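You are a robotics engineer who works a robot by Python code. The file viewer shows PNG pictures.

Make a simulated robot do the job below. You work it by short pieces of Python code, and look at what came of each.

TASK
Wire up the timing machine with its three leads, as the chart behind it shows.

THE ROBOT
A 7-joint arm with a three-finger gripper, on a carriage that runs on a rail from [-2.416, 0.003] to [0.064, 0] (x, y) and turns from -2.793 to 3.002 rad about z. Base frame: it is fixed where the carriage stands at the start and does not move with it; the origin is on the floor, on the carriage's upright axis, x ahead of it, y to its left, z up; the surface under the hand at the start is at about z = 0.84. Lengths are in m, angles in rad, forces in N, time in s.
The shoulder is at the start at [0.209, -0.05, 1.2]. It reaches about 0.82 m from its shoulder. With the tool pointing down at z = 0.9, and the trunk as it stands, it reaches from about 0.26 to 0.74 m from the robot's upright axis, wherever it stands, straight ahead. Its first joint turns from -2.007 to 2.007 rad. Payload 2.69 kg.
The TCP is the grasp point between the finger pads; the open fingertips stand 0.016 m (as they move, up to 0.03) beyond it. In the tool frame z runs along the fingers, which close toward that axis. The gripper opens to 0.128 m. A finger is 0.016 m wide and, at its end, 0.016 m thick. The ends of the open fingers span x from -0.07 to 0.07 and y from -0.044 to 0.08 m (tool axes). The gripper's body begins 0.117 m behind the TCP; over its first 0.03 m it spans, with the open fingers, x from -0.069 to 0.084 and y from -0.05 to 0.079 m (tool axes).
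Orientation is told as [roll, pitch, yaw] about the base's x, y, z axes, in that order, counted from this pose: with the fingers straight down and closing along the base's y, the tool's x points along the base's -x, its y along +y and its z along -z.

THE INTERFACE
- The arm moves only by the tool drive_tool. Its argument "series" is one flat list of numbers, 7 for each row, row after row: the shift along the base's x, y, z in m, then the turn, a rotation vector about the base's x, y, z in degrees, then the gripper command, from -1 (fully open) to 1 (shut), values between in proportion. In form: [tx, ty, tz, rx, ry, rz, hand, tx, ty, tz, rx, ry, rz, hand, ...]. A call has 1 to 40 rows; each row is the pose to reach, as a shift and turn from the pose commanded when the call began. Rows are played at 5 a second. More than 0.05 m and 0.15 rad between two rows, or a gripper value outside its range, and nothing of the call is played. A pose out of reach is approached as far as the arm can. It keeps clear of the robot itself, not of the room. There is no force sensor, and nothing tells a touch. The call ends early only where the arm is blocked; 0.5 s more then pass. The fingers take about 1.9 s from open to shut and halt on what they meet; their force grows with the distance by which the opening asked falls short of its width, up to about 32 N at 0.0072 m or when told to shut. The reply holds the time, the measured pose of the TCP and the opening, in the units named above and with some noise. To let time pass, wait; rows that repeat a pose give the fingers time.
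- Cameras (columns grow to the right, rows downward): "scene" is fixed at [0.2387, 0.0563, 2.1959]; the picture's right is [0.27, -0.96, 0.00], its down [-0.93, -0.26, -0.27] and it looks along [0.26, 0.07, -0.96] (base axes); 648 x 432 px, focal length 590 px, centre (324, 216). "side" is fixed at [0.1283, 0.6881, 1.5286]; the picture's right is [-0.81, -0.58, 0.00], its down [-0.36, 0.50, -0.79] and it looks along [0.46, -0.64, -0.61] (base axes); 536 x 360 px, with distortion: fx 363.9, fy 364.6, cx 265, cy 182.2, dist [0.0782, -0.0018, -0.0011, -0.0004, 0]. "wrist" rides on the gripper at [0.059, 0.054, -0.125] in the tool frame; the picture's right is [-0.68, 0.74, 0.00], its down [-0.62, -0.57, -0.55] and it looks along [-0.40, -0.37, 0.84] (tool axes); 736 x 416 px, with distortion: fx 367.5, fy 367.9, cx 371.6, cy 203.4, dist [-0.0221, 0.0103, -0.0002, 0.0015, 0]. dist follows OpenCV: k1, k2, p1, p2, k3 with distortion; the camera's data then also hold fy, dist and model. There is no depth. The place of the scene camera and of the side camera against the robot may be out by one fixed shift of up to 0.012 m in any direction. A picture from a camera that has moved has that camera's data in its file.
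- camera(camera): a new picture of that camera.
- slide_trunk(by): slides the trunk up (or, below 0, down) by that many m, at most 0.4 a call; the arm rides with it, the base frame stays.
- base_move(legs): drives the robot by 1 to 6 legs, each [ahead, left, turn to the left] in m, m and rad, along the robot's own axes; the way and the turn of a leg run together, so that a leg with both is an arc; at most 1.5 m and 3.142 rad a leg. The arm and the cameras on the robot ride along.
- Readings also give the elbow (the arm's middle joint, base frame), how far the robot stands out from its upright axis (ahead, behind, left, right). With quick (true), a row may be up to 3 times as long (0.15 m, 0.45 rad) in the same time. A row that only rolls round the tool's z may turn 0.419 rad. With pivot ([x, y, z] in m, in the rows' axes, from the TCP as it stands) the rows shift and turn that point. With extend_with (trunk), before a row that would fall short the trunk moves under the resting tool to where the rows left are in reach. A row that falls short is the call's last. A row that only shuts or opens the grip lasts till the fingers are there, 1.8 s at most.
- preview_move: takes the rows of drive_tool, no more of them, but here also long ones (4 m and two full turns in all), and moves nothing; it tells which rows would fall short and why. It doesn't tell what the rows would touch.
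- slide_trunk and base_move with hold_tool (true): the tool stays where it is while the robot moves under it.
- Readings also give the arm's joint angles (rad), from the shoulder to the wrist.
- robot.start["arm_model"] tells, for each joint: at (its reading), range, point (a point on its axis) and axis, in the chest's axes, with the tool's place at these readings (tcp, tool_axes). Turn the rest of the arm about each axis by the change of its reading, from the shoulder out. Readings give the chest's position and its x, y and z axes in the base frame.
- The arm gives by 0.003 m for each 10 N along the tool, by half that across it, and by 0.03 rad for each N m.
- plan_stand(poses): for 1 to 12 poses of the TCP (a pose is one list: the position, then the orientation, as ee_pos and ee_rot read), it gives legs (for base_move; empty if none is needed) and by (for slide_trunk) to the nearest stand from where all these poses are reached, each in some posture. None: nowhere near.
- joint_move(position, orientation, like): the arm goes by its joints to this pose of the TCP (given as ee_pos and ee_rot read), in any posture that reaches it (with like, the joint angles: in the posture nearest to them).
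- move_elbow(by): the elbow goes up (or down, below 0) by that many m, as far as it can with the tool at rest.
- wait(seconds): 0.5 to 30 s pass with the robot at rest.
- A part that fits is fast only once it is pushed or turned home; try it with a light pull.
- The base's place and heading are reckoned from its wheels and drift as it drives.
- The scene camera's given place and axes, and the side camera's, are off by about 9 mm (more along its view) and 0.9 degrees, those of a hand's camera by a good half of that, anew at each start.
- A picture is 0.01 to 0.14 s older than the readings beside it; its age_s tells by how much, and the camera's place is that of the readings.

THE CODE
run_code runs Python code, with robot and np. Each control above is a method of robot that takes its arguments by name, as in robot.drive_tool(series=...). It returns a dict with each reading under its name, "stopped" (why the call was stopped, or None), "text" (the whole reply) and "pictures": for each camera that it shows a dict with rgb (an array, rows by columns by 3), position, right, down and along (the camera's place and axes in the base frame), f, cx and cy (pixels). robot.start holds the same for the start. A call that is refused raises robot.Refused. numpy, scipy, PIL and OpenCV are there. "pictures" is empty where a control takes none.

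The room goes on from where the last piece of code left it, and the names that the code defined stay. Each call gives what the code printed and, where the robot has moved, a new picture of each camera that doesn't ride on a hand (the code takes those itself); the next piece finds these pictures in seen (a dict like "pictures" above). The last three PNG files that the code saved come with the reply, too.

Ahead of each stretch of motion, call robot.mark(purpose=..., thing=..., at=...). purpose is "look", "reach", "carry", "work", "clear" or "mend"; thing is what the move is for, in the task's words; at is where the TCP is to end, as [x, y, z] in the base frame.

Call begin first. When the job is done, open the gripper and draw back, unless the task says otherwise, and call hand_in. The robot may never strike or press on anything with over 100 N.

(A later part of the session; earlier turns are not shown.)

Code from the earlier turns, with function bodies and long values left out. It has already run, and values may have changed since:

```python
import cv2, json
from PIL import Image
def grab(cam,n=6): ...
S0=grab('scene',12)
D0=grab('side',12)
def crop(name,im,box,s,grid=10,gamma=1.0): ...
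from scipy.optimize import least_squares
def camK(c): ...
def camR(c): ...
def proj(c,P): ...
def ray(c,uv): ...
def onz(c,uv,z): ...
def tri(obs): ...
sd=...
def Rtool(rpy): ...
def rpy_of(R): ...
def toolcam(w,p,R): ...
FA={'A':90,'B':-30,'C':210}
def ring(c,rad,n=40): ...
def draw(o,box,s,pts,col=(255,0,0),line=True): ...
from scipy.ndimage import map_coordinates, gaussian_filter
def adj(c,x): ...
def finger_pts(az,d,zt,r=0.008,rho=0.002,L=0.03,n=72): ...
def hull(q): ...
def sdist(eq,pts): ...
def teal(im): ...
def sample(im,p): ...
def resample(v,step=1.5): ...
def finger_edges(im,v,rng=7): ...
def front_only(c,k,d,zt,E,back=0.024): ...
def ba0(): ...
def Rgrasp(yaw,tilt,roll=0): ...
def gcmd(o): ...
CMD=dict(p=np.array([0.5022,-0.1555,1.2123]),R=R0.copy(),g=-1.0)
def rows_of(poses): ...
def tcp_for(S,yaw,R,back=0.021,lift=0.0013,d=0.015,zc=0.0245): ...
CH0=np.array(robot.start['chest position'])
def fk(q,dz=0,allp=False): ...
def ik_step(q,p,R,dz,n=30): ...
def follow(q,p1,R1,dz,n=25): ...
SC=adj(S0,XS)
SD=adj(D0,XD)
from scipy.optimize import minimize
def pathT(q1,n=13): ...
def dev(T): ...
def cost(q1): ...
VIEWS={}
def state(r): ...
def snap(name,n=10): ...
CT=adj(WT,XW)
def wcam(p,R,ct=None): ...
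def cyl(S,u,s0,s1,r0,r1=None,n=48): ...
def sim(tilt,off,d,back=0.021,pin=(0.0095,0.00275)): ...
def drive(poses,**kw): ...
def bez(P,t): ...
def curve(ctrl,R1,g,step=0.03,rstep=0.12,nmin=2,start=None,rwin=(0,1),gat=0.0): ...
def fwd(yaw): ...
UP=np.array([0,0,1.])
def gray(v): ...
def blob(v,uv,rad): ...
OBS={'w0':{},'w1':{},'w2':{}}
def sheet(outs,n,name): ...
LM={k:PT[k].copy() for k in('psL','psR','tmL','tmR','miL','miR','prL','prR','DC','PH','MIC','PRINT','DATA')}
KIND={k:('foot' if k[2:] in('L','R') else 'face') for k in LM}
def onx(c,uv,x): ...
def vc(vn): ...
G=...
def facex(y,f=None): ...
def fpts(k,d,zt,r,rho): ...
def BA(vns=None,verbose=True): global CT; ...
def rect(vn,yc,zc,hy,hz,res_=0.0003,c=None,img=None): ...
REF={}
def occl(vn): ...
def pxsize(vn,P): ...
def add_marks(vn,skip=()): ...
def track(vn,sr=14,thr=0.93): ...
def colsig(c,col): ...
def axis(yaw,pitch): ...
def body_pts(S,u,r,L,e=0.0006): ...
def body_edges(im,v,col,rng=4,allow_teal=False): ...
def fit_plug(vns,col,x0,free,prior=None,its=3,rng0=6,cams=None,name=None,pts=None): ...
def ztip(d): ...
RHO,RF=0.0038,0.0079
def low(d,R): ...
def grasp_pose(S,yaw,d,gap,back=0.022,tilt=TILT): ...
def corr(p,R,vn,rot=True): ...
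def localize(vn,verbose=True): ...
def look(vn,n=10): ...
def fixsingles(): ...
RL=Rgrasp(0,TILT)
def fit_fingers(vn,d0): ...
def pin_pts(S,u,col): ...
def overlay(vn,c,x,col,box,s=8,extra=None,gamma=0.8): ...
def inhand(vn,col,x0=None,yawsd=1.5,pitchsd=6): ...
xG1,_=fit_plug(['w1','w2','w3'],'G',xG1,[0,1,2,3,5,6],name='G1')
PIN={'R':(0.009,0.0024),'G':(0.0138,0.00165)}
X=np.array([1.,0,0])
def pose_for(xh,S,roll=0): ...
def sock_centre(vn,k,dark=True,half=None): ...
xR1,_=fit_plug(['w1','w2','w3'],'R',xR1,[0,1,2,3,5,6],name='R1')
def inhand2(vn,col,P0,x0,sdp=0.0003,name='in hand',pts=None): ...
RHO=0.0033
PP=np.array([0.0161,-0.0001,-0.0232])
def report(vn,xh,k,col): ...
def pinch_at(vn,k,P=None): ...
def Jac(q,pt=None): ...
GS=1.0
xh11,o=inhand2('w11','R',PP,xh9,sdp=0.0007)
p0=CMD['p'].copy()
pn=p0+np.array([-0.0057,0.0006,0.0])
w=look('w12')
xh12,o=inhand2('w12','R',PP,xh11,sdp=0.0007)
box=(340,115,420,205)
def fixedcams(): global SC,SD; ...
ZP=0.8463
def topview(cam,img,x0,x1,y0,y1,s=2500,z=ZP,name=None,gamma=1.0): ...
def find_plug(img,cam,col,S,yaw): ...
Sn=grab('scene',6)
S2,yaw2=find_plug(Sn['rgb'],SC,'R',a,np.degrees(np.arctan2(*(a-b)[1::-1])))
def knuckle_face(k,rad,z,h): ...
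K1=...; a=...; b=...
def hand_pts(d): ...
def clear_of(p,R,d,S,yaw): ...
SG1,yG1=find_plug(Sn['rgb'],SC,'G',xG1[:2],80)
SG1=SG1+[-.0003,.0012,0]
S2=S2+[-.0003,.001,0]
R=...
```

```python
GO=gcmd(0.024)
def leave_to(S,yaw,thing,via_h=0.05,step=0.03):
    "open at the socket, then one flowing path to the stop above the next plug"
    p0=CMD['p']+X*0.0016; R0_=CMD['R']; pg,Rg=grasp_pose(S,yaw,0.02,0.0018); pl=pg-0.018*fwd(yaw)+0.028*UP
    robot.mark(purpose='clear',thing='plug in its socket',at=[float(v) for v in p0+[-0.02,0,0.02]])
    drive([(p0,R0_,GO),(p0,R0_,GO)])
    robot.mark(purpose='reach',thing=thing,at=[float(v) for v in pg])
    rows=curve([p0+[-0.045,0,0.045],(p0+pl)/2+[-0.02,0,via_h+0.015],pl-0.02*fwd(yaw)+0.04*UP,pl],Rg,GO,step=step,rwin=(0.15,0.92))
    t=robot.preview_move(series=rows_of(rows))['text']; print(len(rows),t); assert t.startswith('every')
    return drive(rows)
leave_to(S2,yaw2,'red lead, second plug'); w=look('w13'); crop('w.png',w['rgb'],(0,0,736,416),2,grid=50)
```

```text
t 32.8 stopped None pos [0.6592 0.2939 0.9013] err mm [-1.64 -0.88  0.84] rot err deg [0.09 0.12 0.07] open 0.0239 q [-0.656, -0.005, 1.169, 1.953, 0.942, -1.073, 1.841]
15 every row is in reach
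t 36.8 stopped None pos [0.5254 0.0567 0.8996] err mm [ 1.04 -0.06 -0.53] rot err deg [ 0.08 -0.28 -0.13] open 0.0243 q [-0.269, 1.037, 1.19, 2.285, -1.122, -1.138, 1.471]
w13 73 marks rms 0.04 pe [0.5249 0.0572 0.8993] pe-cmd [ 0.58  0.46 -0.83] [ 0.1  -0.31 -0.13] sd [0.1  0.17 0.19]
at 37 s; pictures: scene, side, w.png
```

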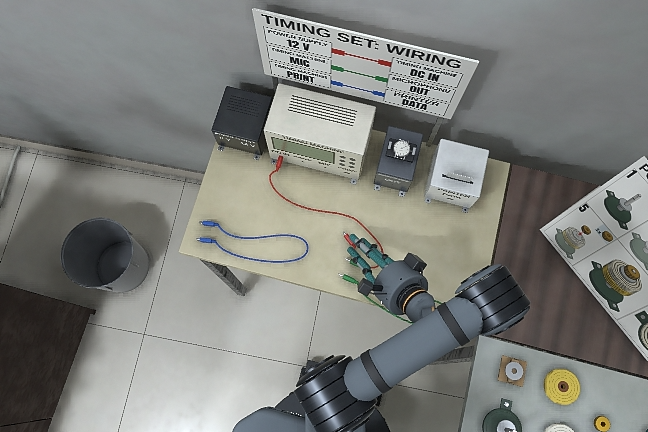

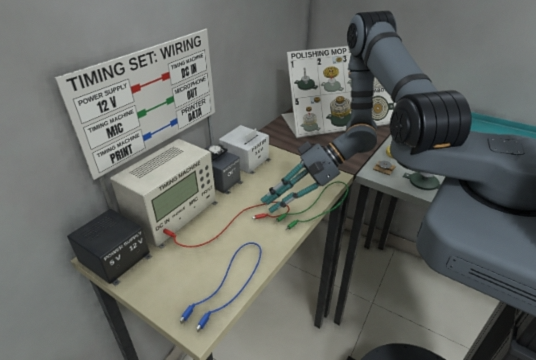

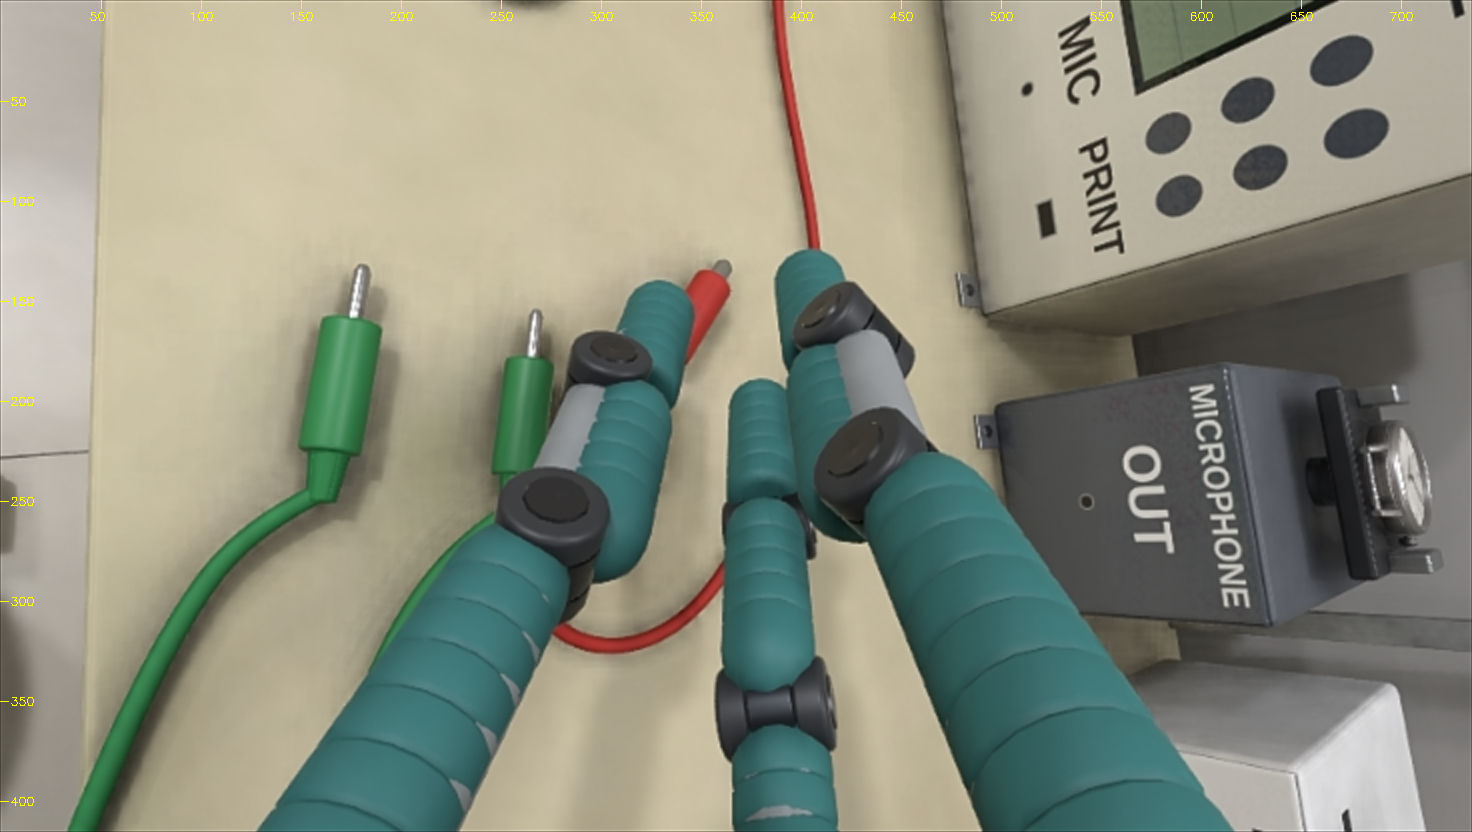

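```python
for k in('MIC','PRINT','OUT'): sock_centre('w13',k)
sock_centre('w1','OUT')
print(add_marks('w13'))
USE=['w0','w1','w2','w3','w5','w6','w13']; [track(v,sr=6) for v in USE]
BA(USE); fixsingles(); fixedcams()
for n in('w4','w11','w12'): localize(n)
for k in('DC','PH','MIC','PRINT','OUT','DATA'): print(k,LM[k])
xR1,_=fit_plug(['w1','w2','w3'],'R',xR1,[0,1,2,3,5,6],name='R1')
S=onz(vc('w13'),(175,161),ZP)
xG2,o1=fit_plug(['w2','w3','w13'],'G',[*S,np.radians(80),0,0.00585,0.0282],[0,1,2,3,5,6],name='G2')
xG1,o2=fit_plug(['w13'],'G',[*xG1[:2],xG2[2],np.radians(79),0,*xG2[5:]],[0,1,3],name='G1')
xR2,o3=fit_plug(['w13'],'R',[*S2[:2],xG2[2],np.radians(yaw2),0,*xR1[5:]],[0,1,3],name='R2')
sheet(o1[::2]+o2+o3,2,'a.png')
```

```text
MIC w13 y 0.1877 z 0.8760 area dia mm 4.77 wh [4.21 4.11]
PRINT w13 y 0.1337 z 0.8760 area dia mm 10.11 wh [13.56  5.92]
OUT w13 y 0.0247 z 0.8759 area dia mm 3.64 wh [3.25 3.08]
OUT w1 y 0.0247 z 0.8758 area dia mm 3.14 wh [3.01 2.5 ]
1
w0 11 rms 0.18 pe [ 0.5025 -0.1546  1.2127] -cam [ 0.1 -0.8 -0.5] [-0.07 -0.07  0.02] -read [0.4 1.  0.3] [-0.08 -0.04  0.08]
w1 51 rms 0.09 pe [ 0.5782 -0.0074  0.979 ] -cam [ 0.3 -1.  -0.1] [-0.03  0.01  0.04] -read [-0.3 -0.6 -0.4] [-0.01 -0.06 -0.11]
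w2 88 rms 0.07 pe [0.5797 0.0342 0.9007] -cam [-1.2  0.8 -0.2] [-0.04  0.06  0.07] -read [0.9 0.4 0.4] [-0.08 -0.09  0.08]
w3 67 rms 0.04 pe [0.5854 0.0545 0.8718] -cam [-0.6 -0.9 -0.2] [ 0.05 -0.    0.03] -read [-0.1  1.8 -0.5] [-0.05  0.08 -0.03]
w5 93 rms 0.05 pe [0.6317 0.296  0.9004] -cam [-0.5 -0.3 -0.2] [-0.04  0.02 -0.04] -read [0.5 0.5 0.6] [ 0.09 -0.03 -0.04]
w6 77 rms 0.07 pe [0.6514 0.295  0.8997] -cam [ 0.3 -1.2  0. ] [ 0.07 -0.09  0.04] -read [0.7 0.9 0.3] [ 0.01  0.   -0.07]
w13 77 rms 0.03 pe [0.5249 0.0574 0.8993] -cam [-0.1 -1.4  1.1] [ 0.01 -0.04 -0.07] -read [-0.5  0.7 -0.3] [-0.01 -0.03  0.01]
cost 178/1561 cam in tool [ 0.0578  0.0546 -0.1271] [ 0.2802 -0.2807 -0.3168] face [ 0.6989 -0.0002] foot 0.8418 rho 0.0032 r 0.0079 zt 0.0291 sd face,foot [0.0004 0.0006]
w4 70 marks rms 0.06 pe [0.5845 0.0539 0.8693] pe-cmd [-0.56  0.98  0.77] [0.21 0.03 0.13] sd [0.12 0.05 0.13]
w11 65 marks rms 0.11 pe [0.6609 0.2951 0.9012] pe-cmd [-5.81  0.93  0.7 ] [-0.05  0.44  0.18] sd [0.06 0.04 0.06]
w12 65 marks rms 0.09 pe [0.6607 0.295  0.9007] pe-cmd [1.45 0.26 0.21] [ 0.07 -0.24  0.19] sd [0.07 0.04 0.05]
DC [0.6987 0.2954 0.8761]
PH [0.6988 0.2415 0.8762]
MIC [0.6987 0.1876 0.8762]
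PRINT [0.6987 0.1338 0.8762]
OUT [0.6989 0.0249 0.8761]
DATA [ 0.699  -0.1149  0.8764]
R1 S [0.5929 0.091  0.8465] yaw 78.0 pitch 0.0 dims [ 5.81 28.08] rms px 0.18 [93, 82, 100] sd [0.16 0.2  0.31 2.9  0.03 0.2 ]
G2 S [0.4625 0.0808 0.8462] yaw 80.2 pitch 0.0 dims [ 5.85 28.15] rms px 0.14 [88, 0, 167] sd [0.03 0.05 0.06 1.64 0.01 0.09]
G1 S [0.5016 0.0743 0.8462] yaw 80.0 pitch 0.0 dims [ 5.85 28.15] rms px 0.73 [124] sd [0.06 0.06 3.63]
R2 S [0.5592 0.1008 0.8462] yaw 52.4 pitch 0.0 dims [ 5.81 28.08] rms px 0.09 [76] sd [0.08 0.08 4.94]
at 37 s; pictures: a.png
```

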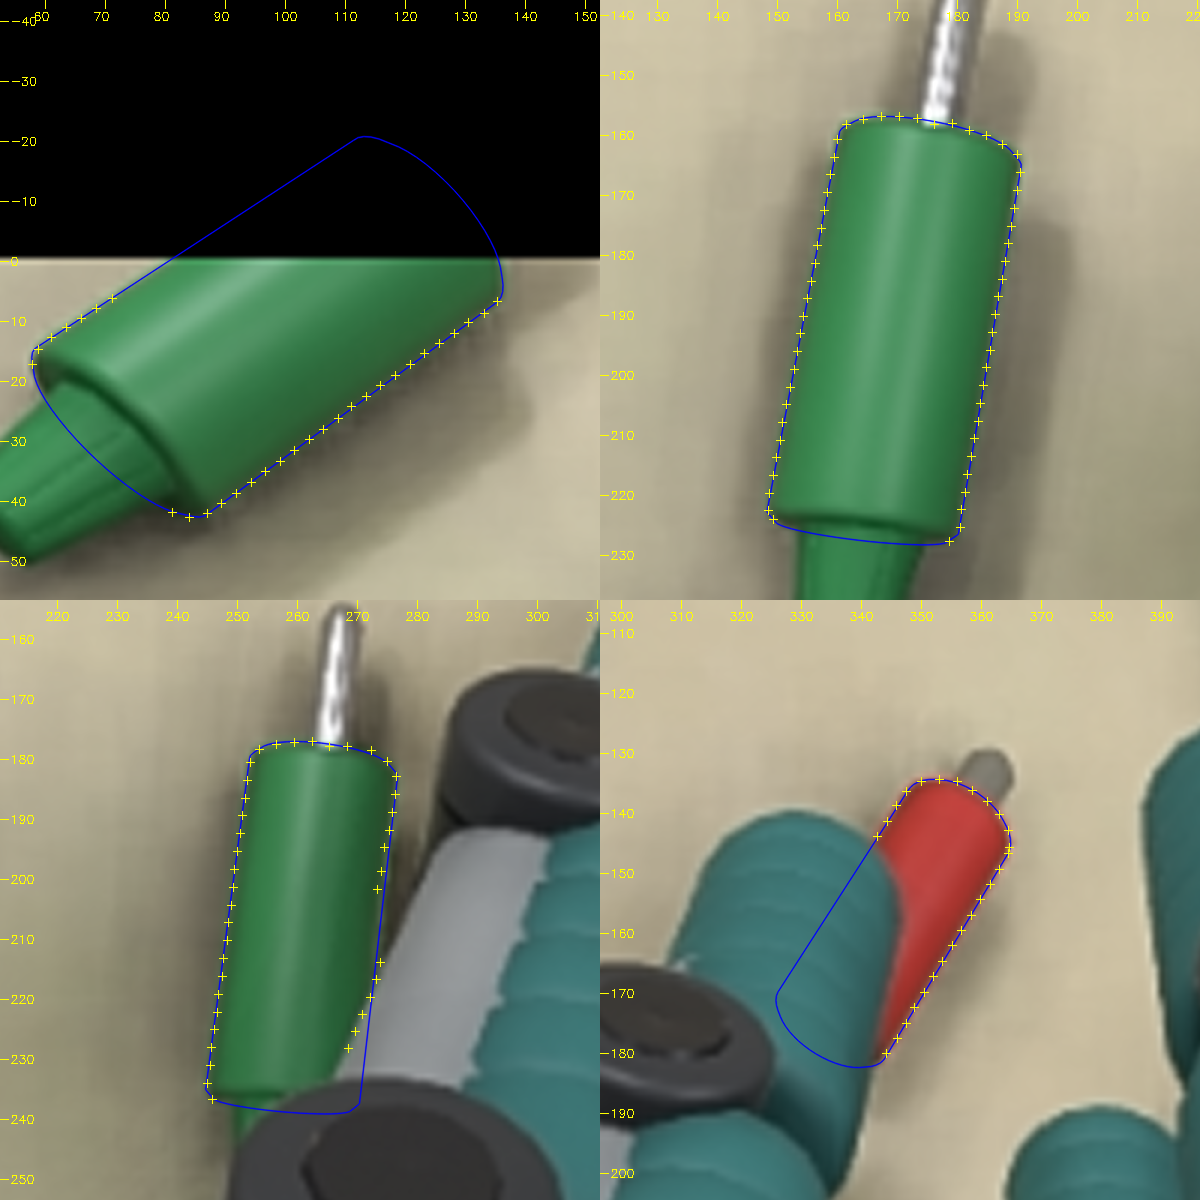

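```python
def pick(x,vn,new):
    S=np.array([x[0],x[1],ZP]); yaw=np.degrees(x[3])
    p,R=grasp_pose(S,yaw,0.01725,0.0); pc,Rc=corr(p,R,vn); pa=pc+UP*0.004
    rows=curve([pa+0.012*UP-0.002*fwd(yaw),pa],Rc,GO,step=0.009)
    rows+=[(pc+UP*0.0018,Rc,gcmd(0.0185)),(pc,Rc,gcmd(0.0185)),(pc,Rc,GS)]
    drive(rows); w=look(new); v=VIEWS[new]; Rh=v['Re']@RL.T
    e=Rh.T@(S-v['pe']); u=Rh.T@fwd(yaw); print('expected in hand',e,np.degrees([np.arctan2(u[1],u[0]),np.arcsin(u[2])]))
    P=e-0.022*u; P[1]=-0.0001; return P,np.r_[e,np.arctan2(u[1],u[0]),np.arcsin(u[2]),x[5:]]
PP,xe=pick(xR2,'w13','w14')
xh,o=inhand2('w14','R',PP,xe)
box=(330,118,410,208); sheet([crop(None,VIEWS['w14']['rgb'],box,7,gamma=0.8),overlay('w14',wcam(np.zeros(3),RL),xh,'R',box,7)],2,'a.png')
V12=onx(SD,sd['V12'],0.6989); print(V12,onx(SD,sd['V5'],0.6989),onx(SD,sd['DC'],0.6989),(LM['psL']+LM['psR'])/2)
```

```text
t 43.5 stopped None pos [0.5357 0.0703 0.8705] err mm [0.11 0.09 0.79] rot err deg [ 0.12 -0.06 -0.16] open 0.0141 q [-0.291, 0.993, 1.286, 2.183, -1.077, -1.148, 1.489]
w14 62 marks rms 0.06 pe [0.5354 0.0706 0.8702] pe-cmd [-0.21  0.43  0.46] [ 0.06 -0.1  -0.13] sd [0.1  0.16 0.19]
expected in hand [ 0.0385 -0.0005 -0.0238] [0.0203 0.1331]
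in hand S [ 0.0385 -0.     -0.023 ] yaw 0.5 pitch 2.1 dims [ 5.81 28.08] rms px 0.34 [50] sd [ 0.3   0.21  0.57 11.82 30.7 ]
[0.6989 0.376  0.8748] [0.6989 0.4317 0.8754] [0.6989 0.295  0.8753] [0.6933 0.4043 0.8418]
at 44 s; pictures: scene, side, a.png
```

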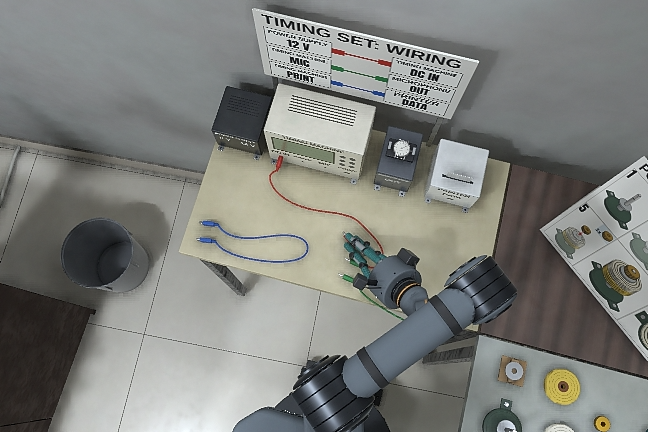

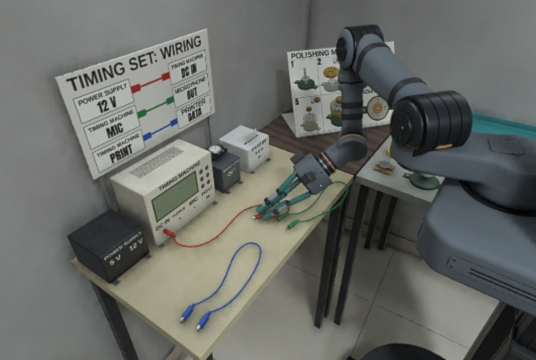

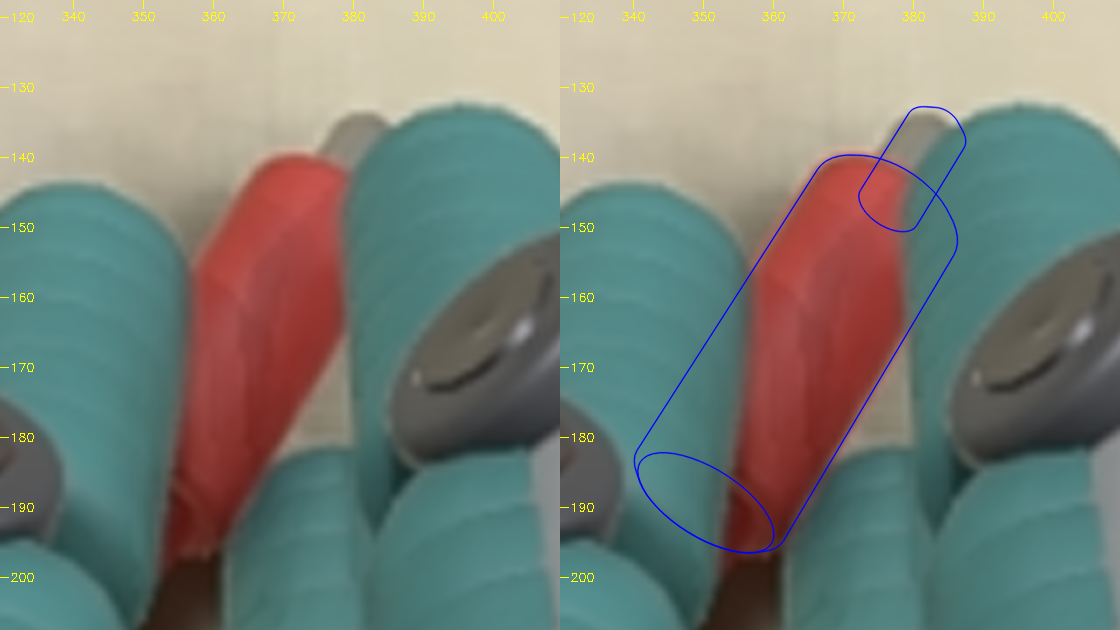

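```python
LM['V12']=np.array([0.6988,0.3765,0.8761]); KIND['V12']='face'
def inhand3(vn,col,P0,x0,sdp=0.0003,pit=1.0,pts=None):
    c=wcam(np.zeros(3),RL)
    pr=lambda y:np.r_[(y[:3]-0.022*axis(y[3],y[4])-P0)/[sdp,sdp*0.6,sdp],y[3]/np.radians(3),y[4]/np.radians(pit)]
    x,o=fit_plug([vn],col,x0,[0,1,2,3,4],pr,cams={vn:c},name='in hand',rng0=5,pts=pts); return x,o[0]
xh=np.r_[0.0385,-0.0001,-0.0237,0,0,xh[5:]]
def carry(k,col,mid,thing,gap=0.014,step=0.028):
    p,R=pose_for(xh,LM[k]-X*(PIN[col][0]+gap)); p=p-[0,0,0.0006]; p0=CMD['p']
    rows=curve([p0+[0,0,0.06],np.array(mid),p+[-0.045,0,0.012],p],R,GS,step=step,rstep=0.12,rwin=(0.08,0.9))
    t=robot.preview_move(series=rows_of(rows))['text']; print(len(rows),t); assert t.startswith('every')
    robot.mark(purpose='carry',thing=thing,at=[float(v) for v in pose_for(xh,LM[k])[0]])
    drive(rows)
carry('V12','R',[0.56,0.27,0.94],'red lead, second plug to 12 V'); w=look('w15'); crop('w.png',w['rgb'],(0,0,736,416),2,grid=50,gamma=0.8)
```

```text
18 every row is in reach
t 50.1 stopped None pos [0.6377 0.3761 0.8989] err mm [ 0.4 -0.5 -0.3] rot err deg [-0.17  0.17  0.1 ] open 0.0141 q [-1.316, 0.689, 1.271, 1.599, 1.012, -0.873, 1.564]
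w15 71 marks rms 0.09 pe [0.6368 0.3755 0.8993] pe-cmd [-0.48 -1.06  0.08] [-0.09  0.15  0.1 ] sd [0.19 0.13 0.19]
at 51 s; pictures: scene, side, w.png
```

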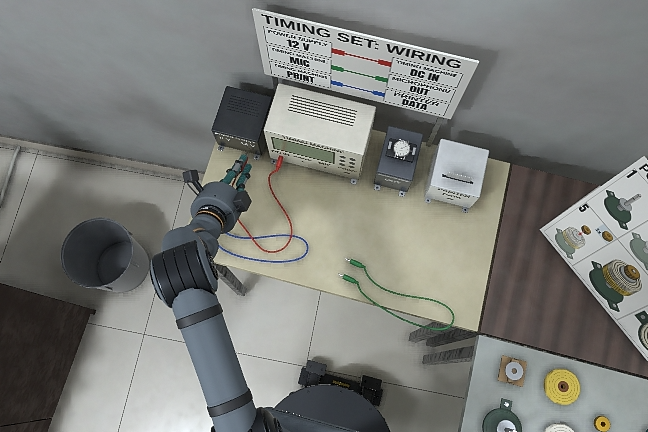

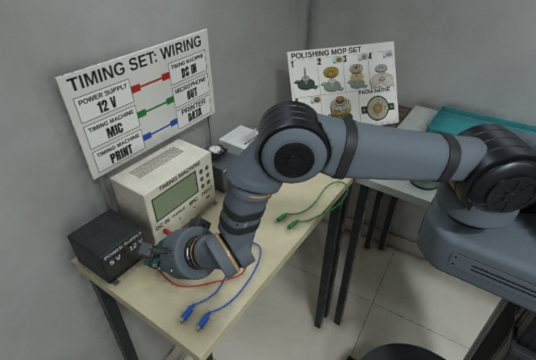

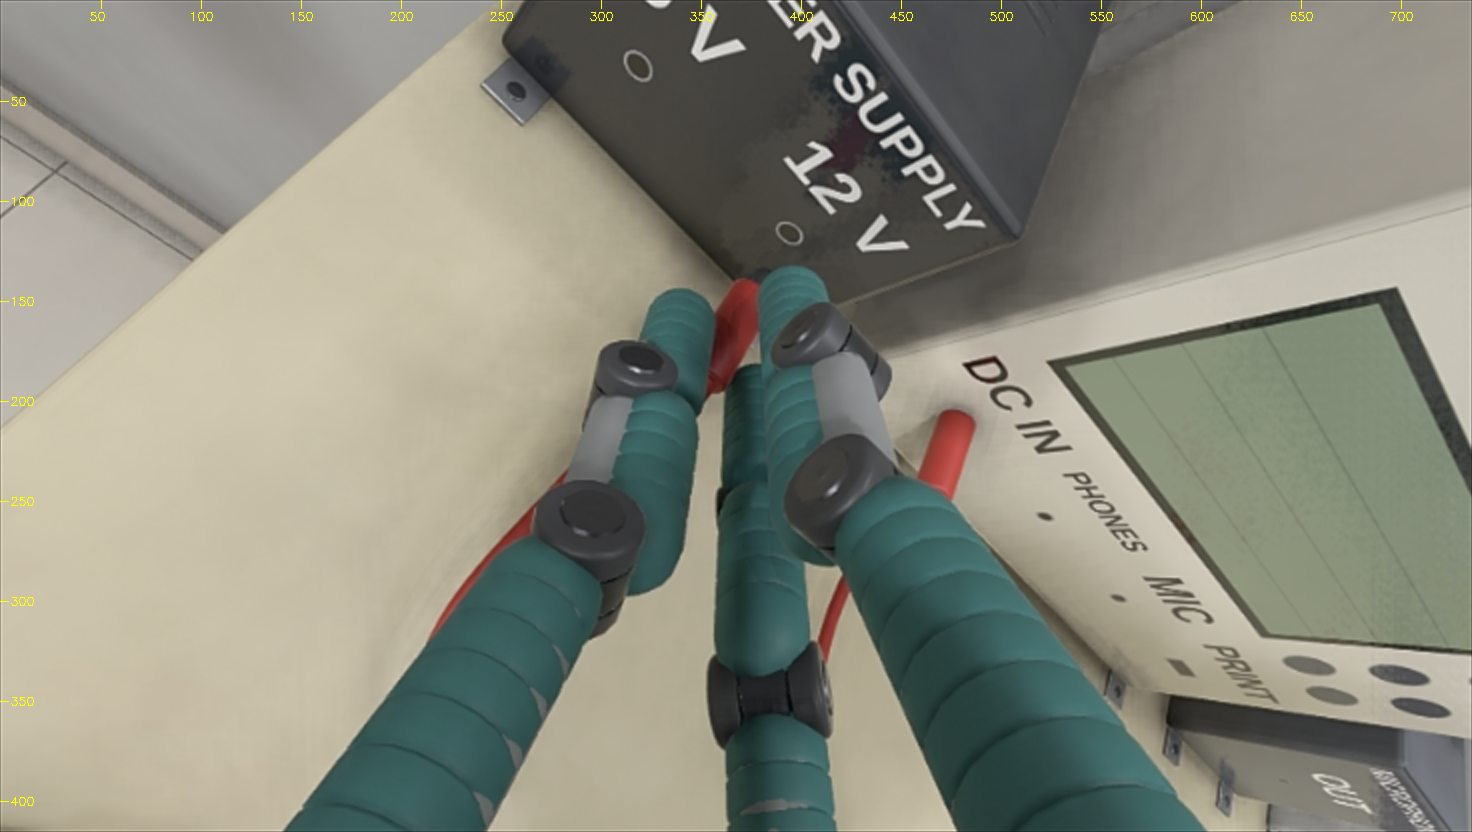

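```python
def ring_centre(vn,k,rad):
    P=LM[k]; h=40; g,ok=rect(vn,P[1],P[2],h,h,0.0002); g=cv2.GaussianBlur(g,(0,0),1.0); t=np.linspace(0,2*np.pi,72,endpoint=False)
    f=lambda z:-map_coordinates(g,[h+z[1]+z[2]*np.sin(t),h+z[0]+z[2]*np.cos(t)],order=1).mean()
    best=min(((a,b,rad/2e-4) for a in range(-12,13,2) for b in range(-12,13,2)),key=f); z=minimize(f,np.array(best)+0.01,method='Nelder-Mead',options=dict(initial_simplex=np.array(best)+np.vstack([np.zeros(3),np.eye(3)]))).x
    y,zz=P[1]-z[0]*2e-4,P[2]-z[1]*2e-4; print(k,vn,'y %.4f z %.4f ring dia %.2f'%(y,zz,z[2]*0.4)); OBS[vn][k]=tuple(proj(vc(vn),[facex(y),y,zz])[0])
ring_centre('w15','V12',0.0037); ring_centre('w13','OUT',0.0027); ring_centre('w1','OUT',0.0027)
OBS['w15']['psL']=(257.6,45.2); OBS['w15']['tmR']=(557.6,345.3)
for n in('w6',): print(n,proj(vc(n),LM['V12']))
print(add_marks('w15')); USE+=['w15','w12']; [track(v,sr=6) for v in USE]
BA(USE); fixsingles(); fixedcams()
LM['V12']=onx(vc('w15'),OBS['w15']['V12'],facex(0.376)); print(LM['V12'],LM['DC'],[LM[k][0] for k in('psL','psR','tmL','tmR','miL','miR','prL','prR')])
print({k:np.round(LM[k],4) for k in OBS['w12'] if k in REF and LM[k][1]>0.34})
xs,o1=fit_plug(['w15'],'R',[*LM['DC'],0,0,*xR1[5:]],[0,4],name='seated red (x, pitch free)')
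xh,o=inhand3('w15','R',PP,xh); report('w15',xh,'V12','R')
sheet([o,o1[0]],2,'a.png')
```

```text
V12 w15 y 0.3760 z 0.8759 ring dia 7.08
OUT w13 y 0.0250 z 0.8761 ring dia 5.34
OUT w1 y 0.0249 z 0.8760 ring dia 5.28
w6 [[264.4837   2.1902]]
27
w0 10 rms 0.18 pe [ 0.5027 -0.1547  1.2127] -cam [ 0.  -0.8 -0.4] [-0.07 -0.08  0.02] -read [0.6 0.9 0.3] [-0.08 -0.03  0.07]
w1 51 rms 0.09 pe [ 0.5783 -0.0075  0.979 ] -cam [ 0.2 -1.  -0.2] [-0.04  0.01  0.03] -read [-0.2 -0.7 -0.4] [-0.01 -0.05 -0.12]
w2 88 rms 0.08 pe [0.5798 0.0342 0.9006] -cam [-1.3  0.9 -0.2] [-0.04  0.05  0.05] -read [1.  0.4 0.3] [-0.08 -0.08  0.08]
w3 67 rms 0.05 pe [0.5855 0.0544 0.8717] -cam [-0.7 -0.8 -0.2] [0.04 0.   0.02] -read [-0.   1.7 -0.6] [-0.06  0.1  -0.04]
w5 95 rms 0.05 pe [0.6318 0.2963 0.9003] -cam [-0.4  0.2 -0.3] [-0.08  0.   -0.06] -read [0.6 0.8 0.5] [ 0.07 -0.04 -0.06]
w6 77 rms 0.07 pe [0.6515 0.2953 0.8996] -cam [ 0.4 -0.7 -0. ] [ 0.04 -0.11  0.02] -read [0.8 1.2 0.2] [-0.01 -0.01 -0.09]
w13 77 rms 0.03 pe [0.5249 0.0573 0.8993] -cam [-0.1 -1.3  1.2] [-0.   -0.04 -0.07] -read [-0.5  0.6 -0.3] [-0.01 -0.02  0.02]
w15 75 rms 0.07 pe [0.6369 0.376  0.8992] -cam [ 0.6 -1.6 -0.2] [ 0.11 -0.05  0.01] -read [-0.8 -0.1  0.3] [ 0.06 -0.03 -0.01]
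w12 66 rms 0.07 pe [0.6608 0.2954 0.9006] -cam [-0.7 -1.1  0.2] [-0.01  0.07  0.09] -read [0.3 1.2 0.1] [-0.05  0.02 -0.02]
cost 223/1874 cam in tool [ 0.0577  0.0546 -0.1272] [ 0.2945 -0.2992 -0.3192] face [0.6991 0.0002] foot 0.8418 rho 0.0034 r 0.0079 zt 0.0291 sd face,foot [0.0003 0.0005]
[0.6991 0.3763 0.8756] [0.6989 0.2956 0.8759] [np.float64(0.6931625892188553), np.float64(0.693572710790366), np.float64(0.69345874237978), np.float64(0.6929397534670733), np.float64(0.6930396557521626), np.float64(0.6933063146853352), np.float64(0.6931094613766774), np.float64(0.6931258690343672)]
{'p136': array([0.6991, 0.3561, 0.8997])}
seated red (x, pitch free) S [0.6986 0.2956 0.8759] yaw 0.0 pitch -3.3 dims [ 5.81 28.08] rms px 0.22 [98] sd [0.1  3.16]
in hand S [ 0.0383 -0.0005 -0.024 ] yaw -1.0 pitch -0.2 dims [ 5.81 28.08] rms px 0.22 [41] sd [ 0.23  0.19  0.45  9.1  17.63]
shoulder-socket mm [-23.95  -0.85  -0.47] tip [-14.95  -0.99  -0.52] yaw,pitch [-0.9 -0.3]
at 51 s; pictures: a.png
```

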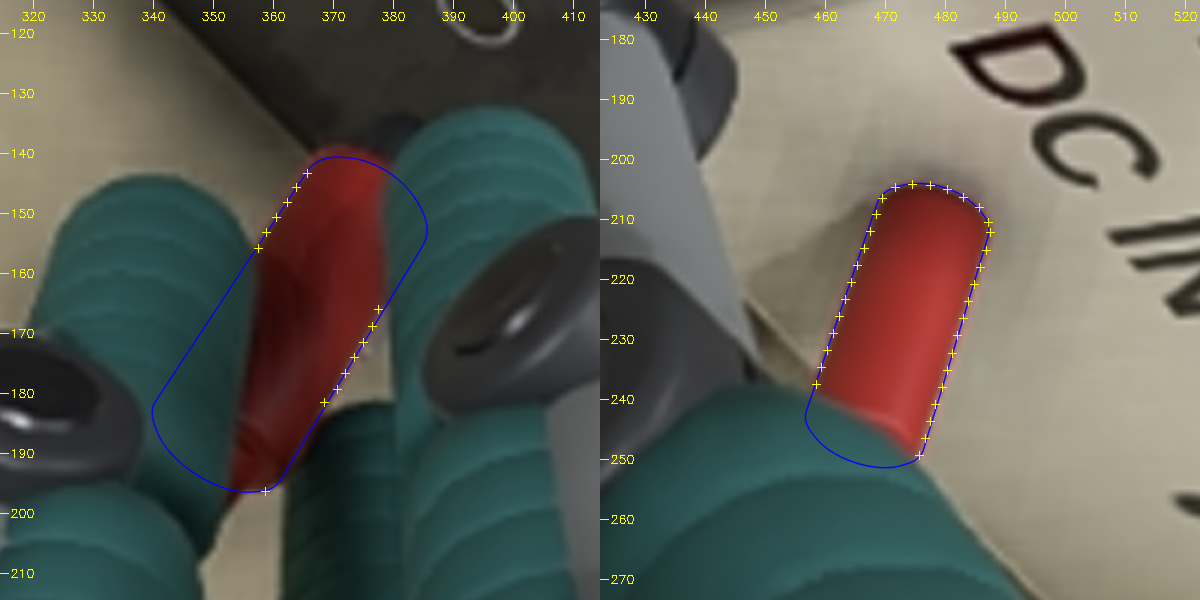

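```python
def body_edges(im,v,col,rng=4,allow_teal=False):
    p,n=resample(v,1.0); out=[]; ts=np.arange(-rng-2.5,rng+2.51,0.1); ch={'R':1,'G':0,'B':0}[col]
    for a,b in zip(p,n):
        if not(rng+3<a[0]<733-rng and rng+3<a[1]<413-rng): continue
        c=sample(im,a+ts[:,None]*b); T=colsig(c,col)
        if T.max()<0.09 or T[-10:].mean()>0.05: continue
        mid=0.5*(np.percentile(T,85)+T[-10:].mean()); i=len(T)-np.argmax(T[::-1]>mid)
        if i<25 or i>len(ts)-26 or T[i-25:i-15].mean()<0.09: continue
        if teal(c[i+15:i+25]).mean()>10 and not allow_teal: continue
        lo,hi=c[i-22:i-15].mean(0),c[i+15:i+22].mean(0)
        if hi[ch]-lo[ch]>=30: g=(c[:,ch]-lo[ch])/(hi[ch]-lo[ch])
        elif np.linalg.norm(hi-lo)>=25: g=(c-lo)@(hi-lo)/((hi-lo)**2).sum()
        else: continue
        j=i-15+np.argmax(g[i-15:i+22]>0.5); out.append(a+ts[j]*b)
    return np.array(out).reshape(-1,2)
x14,o14=inhand3('w14','R',PP,xh); xh,o=inhand3('w15','R',PP,xh); report('w15',xh,'V12','R')
print('first plug, for comparison'); P1=np.array([0.0161,-0.0001,-0.0232])
for n in('w6','w9','w10','w12'): localize(n,False); x_,_=inhand3(n,'R',P1,xh,pit=3); report(n,x_,'DC','R')
sheet([o14,o],2,'a.png')
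```

```text
in hand S [ 0.0384 -0.0001 -0.0231] yaw 0.6 pitch 1.4 dims [ 5.81 28.08] rms px 0.28 [52] sd [ 0.26  0.18  0.46 10.41 24.37]
in hand S [ 0.0387 -0.0001 -0.0233] yaw 0.7 pitch 0.6 dims [ 5.81 28.08] rms px 0.36 [70] sd [ 0.25  0.15  0.38  7.44 15.99]
shoulder-socket mm [-23.6   -0.37   0.2 ] tip [-14.6   -0.25   0.27] yaw,pitch [0.8 0.5]
first plug, for comparison
in hand S [ 0.0383 -0.0002 -0.0233] yaw 0.2 pitch -0.5 dims [ 5.81 28.08] rms px 0.39 [71] sd [ 0.24  0.15  0.4   7.93 19.39]
shoulder-socket mm [-9.72  0.13 -0.55] tip [-0.72  0.33 -0.85] yaw,pitch [ 1.3 -1.9]
in hand S [ 0.0382 -0.0006 -0.0227] yaw -0.9 pitch 1.0 dims [ 5.81 28.08] rms px 0.35 [71] sd [ 0.22  0.15  0.4   7.6  19.8 ]
shoulder-socket mm [-3.75 -0.02 -0.25] tip [ 5.25  0.01 -0.36] yaw,pitch [ 0.2 -0.7]
in hand S [ 0.0381 -0.0005 -0.0238] yaw -0.6 pitch -1.7 dims [ 5.81 28.08] rms px 0.31 [71] sd [ 0.21  0.14  0.37  7.43 18.42]
shoulder-socket mm [-3.73 -0.    0.38] tip [ 5.26  0.09 -0.16] yaw,pitch [ 0.6 -3.4]
in hand S [ 0.0381 -0.0005 -0.0236] yaw -0.5 pitch -1.2 dims [ 5.81 28.08] rms px 0.37 [70] sd [ 0.21  0.14  0.36  7.15 18.01]
shoulder-socket mm [-0.41  0.02  0.37] tip [8.58 0.13 0.  ] yaw,pitch [ 0.7 -2.3]
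at 51 s; pictures: a.png
```

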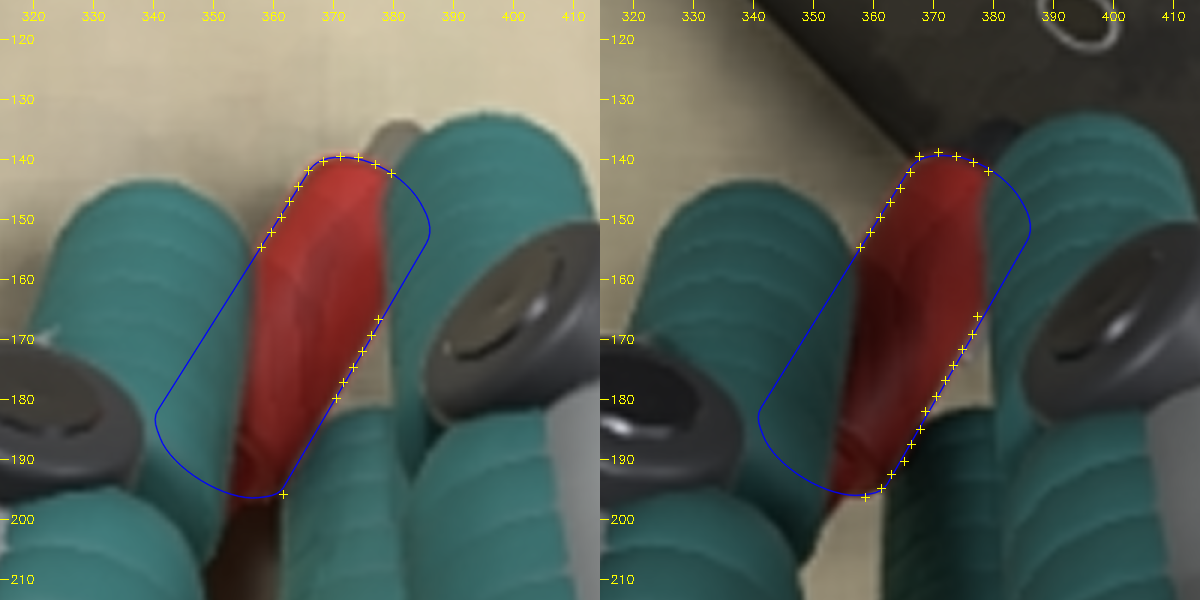

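```python
def to_catch(k,col,vn,new,depth,thing):
    p,R=pose_for(xh,LM[k]-X*depth); pc,Rc=corr(p,R,vn); p0=CMD['p'].copy(); d=pc-p0
    assert abs(d[1])<0.003 and abs(d[2])<0.003 and 0<d[0]<0.04
    robot.mark(purpose='work',thing=thing,at=[float(v) for v in pose_for(xh,LM[k])[0]])
    lat=d*[0,1,1]; n=int(np.ceil(d[0]/0.0038)); u=np.linspace(0,1,n+1)[1:]
    drive([(p0+X*d[0]*(1-(1-t)**1.4)+lat*min(1,t*2.5),Rc,GS) for t in u]); return look(new)
def check(vn,k,col,pit=3,pts=None,s=7):
    global xh
    xh,o=inhand3(vn,col,PP,xh,pit=pit,pts=pts); S,u=report(vn,xh,k,col); q=pinch_at(vn,k,xh[:3]-0.022*axis(xh[3],xh[4]))
    box=(335,112,420,205); sheet([crop(None,VIEWS[vn]['rgb'],box,s,gamma=0.7),overlay(vn,wcam(np.zeros(3),RL),xh,col,box,s,gamma=0.7)],2,'a.png'); return S,u,q
to_catch('V12','R','w15','w16',0.0038,'red lead, second plug into 12 V'); S,u,q=check('w16','V12','R')
```

```text
t 52.2 stopped None pos [0.656  0.3778 0.8989] err mm [-1.3   0.37 -0.43] rot err deg [-0.22  0.25  0.11] open 0.0137 q [-1.267, 0.642, 1.286, 1.52, 1.063, -0.812, 1.471]
w16 87 marks rms 0.08 pe [0.6545 0.3783 0.8992] pe-cmd [-2.75  0.92 -0.18] [-0.17  0.35  0.1 ] sd [0.06 0.03 0.06]
in hand S [ 0.0385 -0.001  -0.0226] yaw -1.4 pitch 1.6 dims [ 5.81 28.08] rms px 0.34 [63] sd [ 0.26  0.15  0.4   9.05 22.61]
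shoulder-socket mm [-6.45  0.59  0.34] tip [2.54 0.27 0.46] yaw,pitch [-2.   0.7]
pinch-socket mm [-28.44   1.37   0.06]
at 53 s; pictures: scene, side, a.png
```

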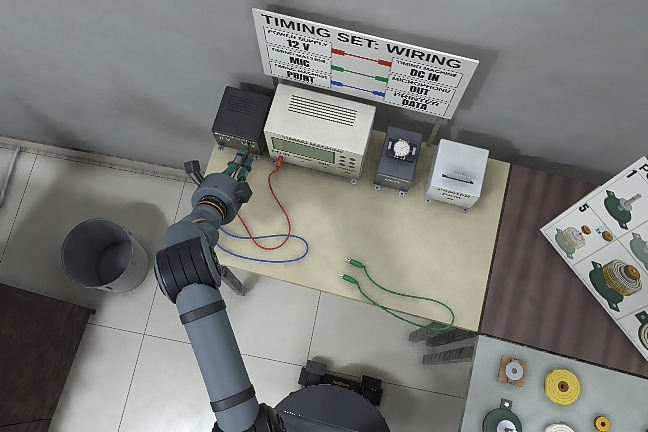

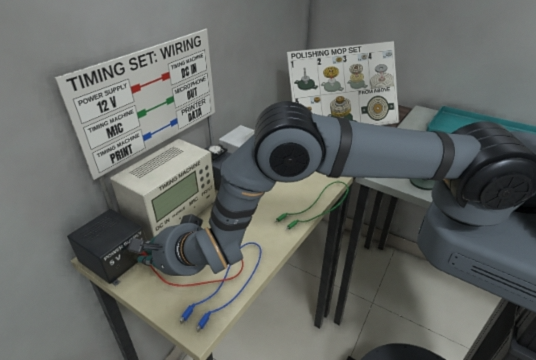

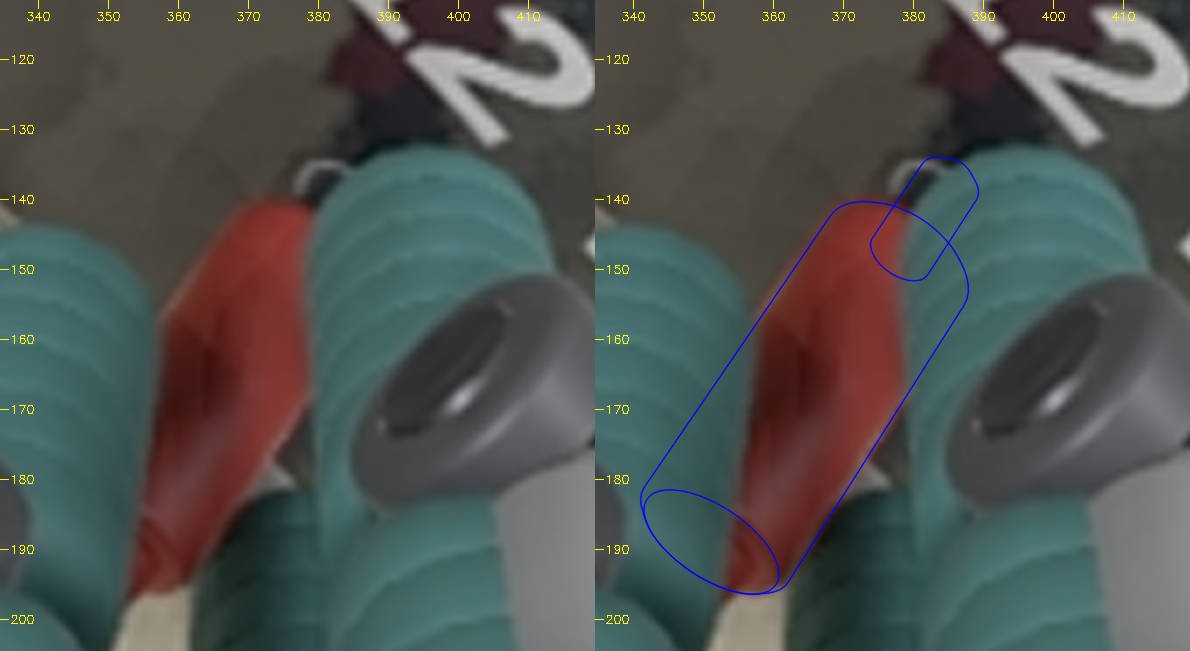

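```python
p0=CMD['p'].copy(); R=CMD['R']
drive([(p0+np.array(d)*1e-3,R,GS) for d in([-0.3,-1.2,0],[0.4,-1.8,0])]); look('w17'); S,u,q=check('w17','V12','R')
```

```text
t 55.3 stopped None pos [0.6562 0.3775 0.8989] err mm [-1.5   1.87 -0.43] rot err deg [-0.1   0.25  0.22] open 0.0137 q [-1.267, 0.646, 1.285, 1.527, 1.049, -0.812, 1.482]
w17 88 marks rms 0.09 pe [0.6546 0.378  0.8992] pe-cmd [-3.11  2.38 -0.17] [-0.07  0.33  0.38] sd [0.06 0.03 0.06]
in hand S [ 0.0385 -0.0009 -0.0226] yaw -1.4 pitch 1.6 dims [ 5.81 28.08] rms px 0.34 [63] sd [ 0.26  0.15  0.4   9.12 22.78]
shoulder-socket mm [-6.39  0.49  0.41] tip [2.61 0.21 0.52] yaw,pitch [-1.8  0.7]
pinch-socket mm [-28.38   1.17   0.13]
at 56 s; pictures: scene, side, a.png
```

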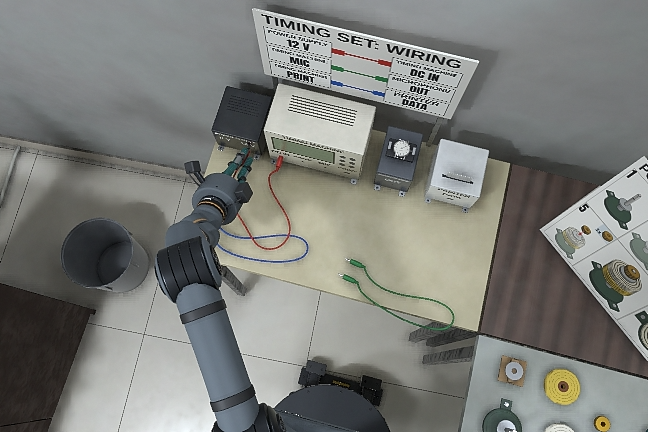

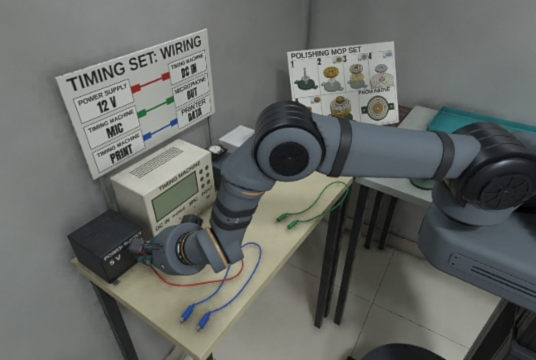

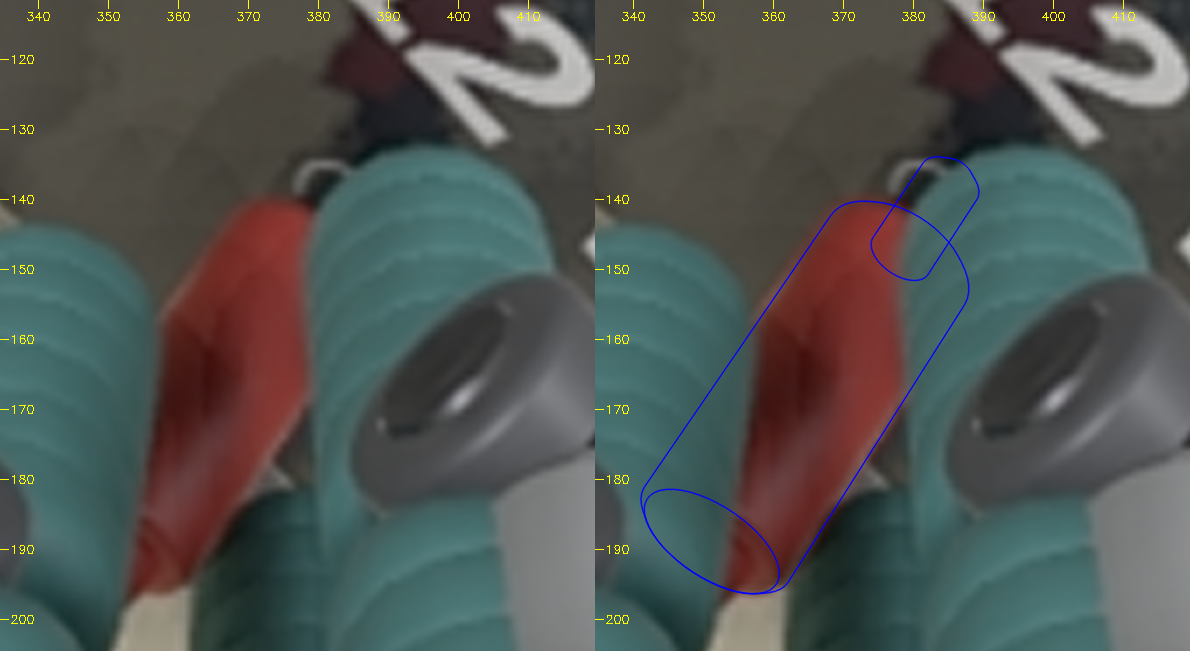

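```python
p0=CMD['p'].copy(); R=CMD['R']
robot.mark(purpose='mend',thing='red lead, second plug skewed in 12 V',at=[float(v) for v in p0+[-0.003,0.0005,0]])
drive([(p0+np.array(d)*1e-3,R,GS) for d in([-1.8,0.2,0],[-3.0,0.5,-0.2])]); look('w18'); S,u,q=check('w18','V12','R')
for n in('w15','w16','w17','w18'):
    v=VIEWS[n]; q=np.array(v['read']['joint angles']); p,R_=fk(q,v['read']['chest position'][2]-CH0[2])
    print(n,'fk-cmd',np.round((p-v['cmd'][0])*1e3,1),'cam-cmd',np.round((v['position']-v['Re']@G['told']-v['cmd'][0])*1e3,1),'pe-cmd',np.round((v['pe']-v['cmd'][0])*1e3,1),v['read']['chest position'],v['read']['chest axes'][0])
```

```text
t 56.4 stopped None pos [0.6561 0.3774 0.8989] err mm [ 1.4   1.27 -0.23] rot err deg [-0.05  0.14  0.28] open 0.0139 q [-1.269, 0.649, 1.283, 1.531, 1.044, -0.817, 1.489]
w18 87 marks rms 0.08 pe [0.6545 0.3779 0.899 ] pe-cmd [-0.24  1.79 -0.12] [-0.06  0.09  0.45] sd [0.06 0.03 0.06]
in hand S [ 0.0385 -0.0009 -0.0226] yaw -1.3 pitch 1.4 dims [ 5.81 28.08] rms px 0.34 [63] sd [ 0.26  0.15  0.4   9.11 22.72]
shoulder-socket mm [-6.43  0.51  0.37] tip [2.56 0.26 0.5 ] yaw,pitch [-1.6  0.8]
pinch-socket mm [-28.42   1.12   0.06]
w15 fk-cmd [-1.1 -1.5 -1.5] cam-cmd [-0.9  1.   0.2] pe-cmd [-0.4 -0.6  0. ] [0.0004, -0.0004, 1.2227] [1.0, 0.0, -0.0002]
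w16 fk-cmd [-3.3  0.7 -0.8] cam-cmd [-3.2  1.2 -0.5] pe-cmd [-2.8  0.9 -0.2] [-0.0004, 0.0005, 1.2235] [1.0, 0.0001, 0.0005]
w17 fk-cmd [-4.2  1.4 -1.7] cam-cmd [-3.6  2.2 -0.7] pe-cmd [-3.1  2.4 -0.2] [-0.0002, 0.0008, 1.2235] [1.0, 0.0001, 0.0003]
w18 fk-cmd [-1.1  0.7 -0.2] cam-cmd [-0.9  3.7 -0.1] pe-cmd [-0.2  1.8 -0.1] [0.0003, 0.0, 1.2236] [1.0, -0.0001, -0.0001]
at 57 s; pictures: scene, side, a.png
```

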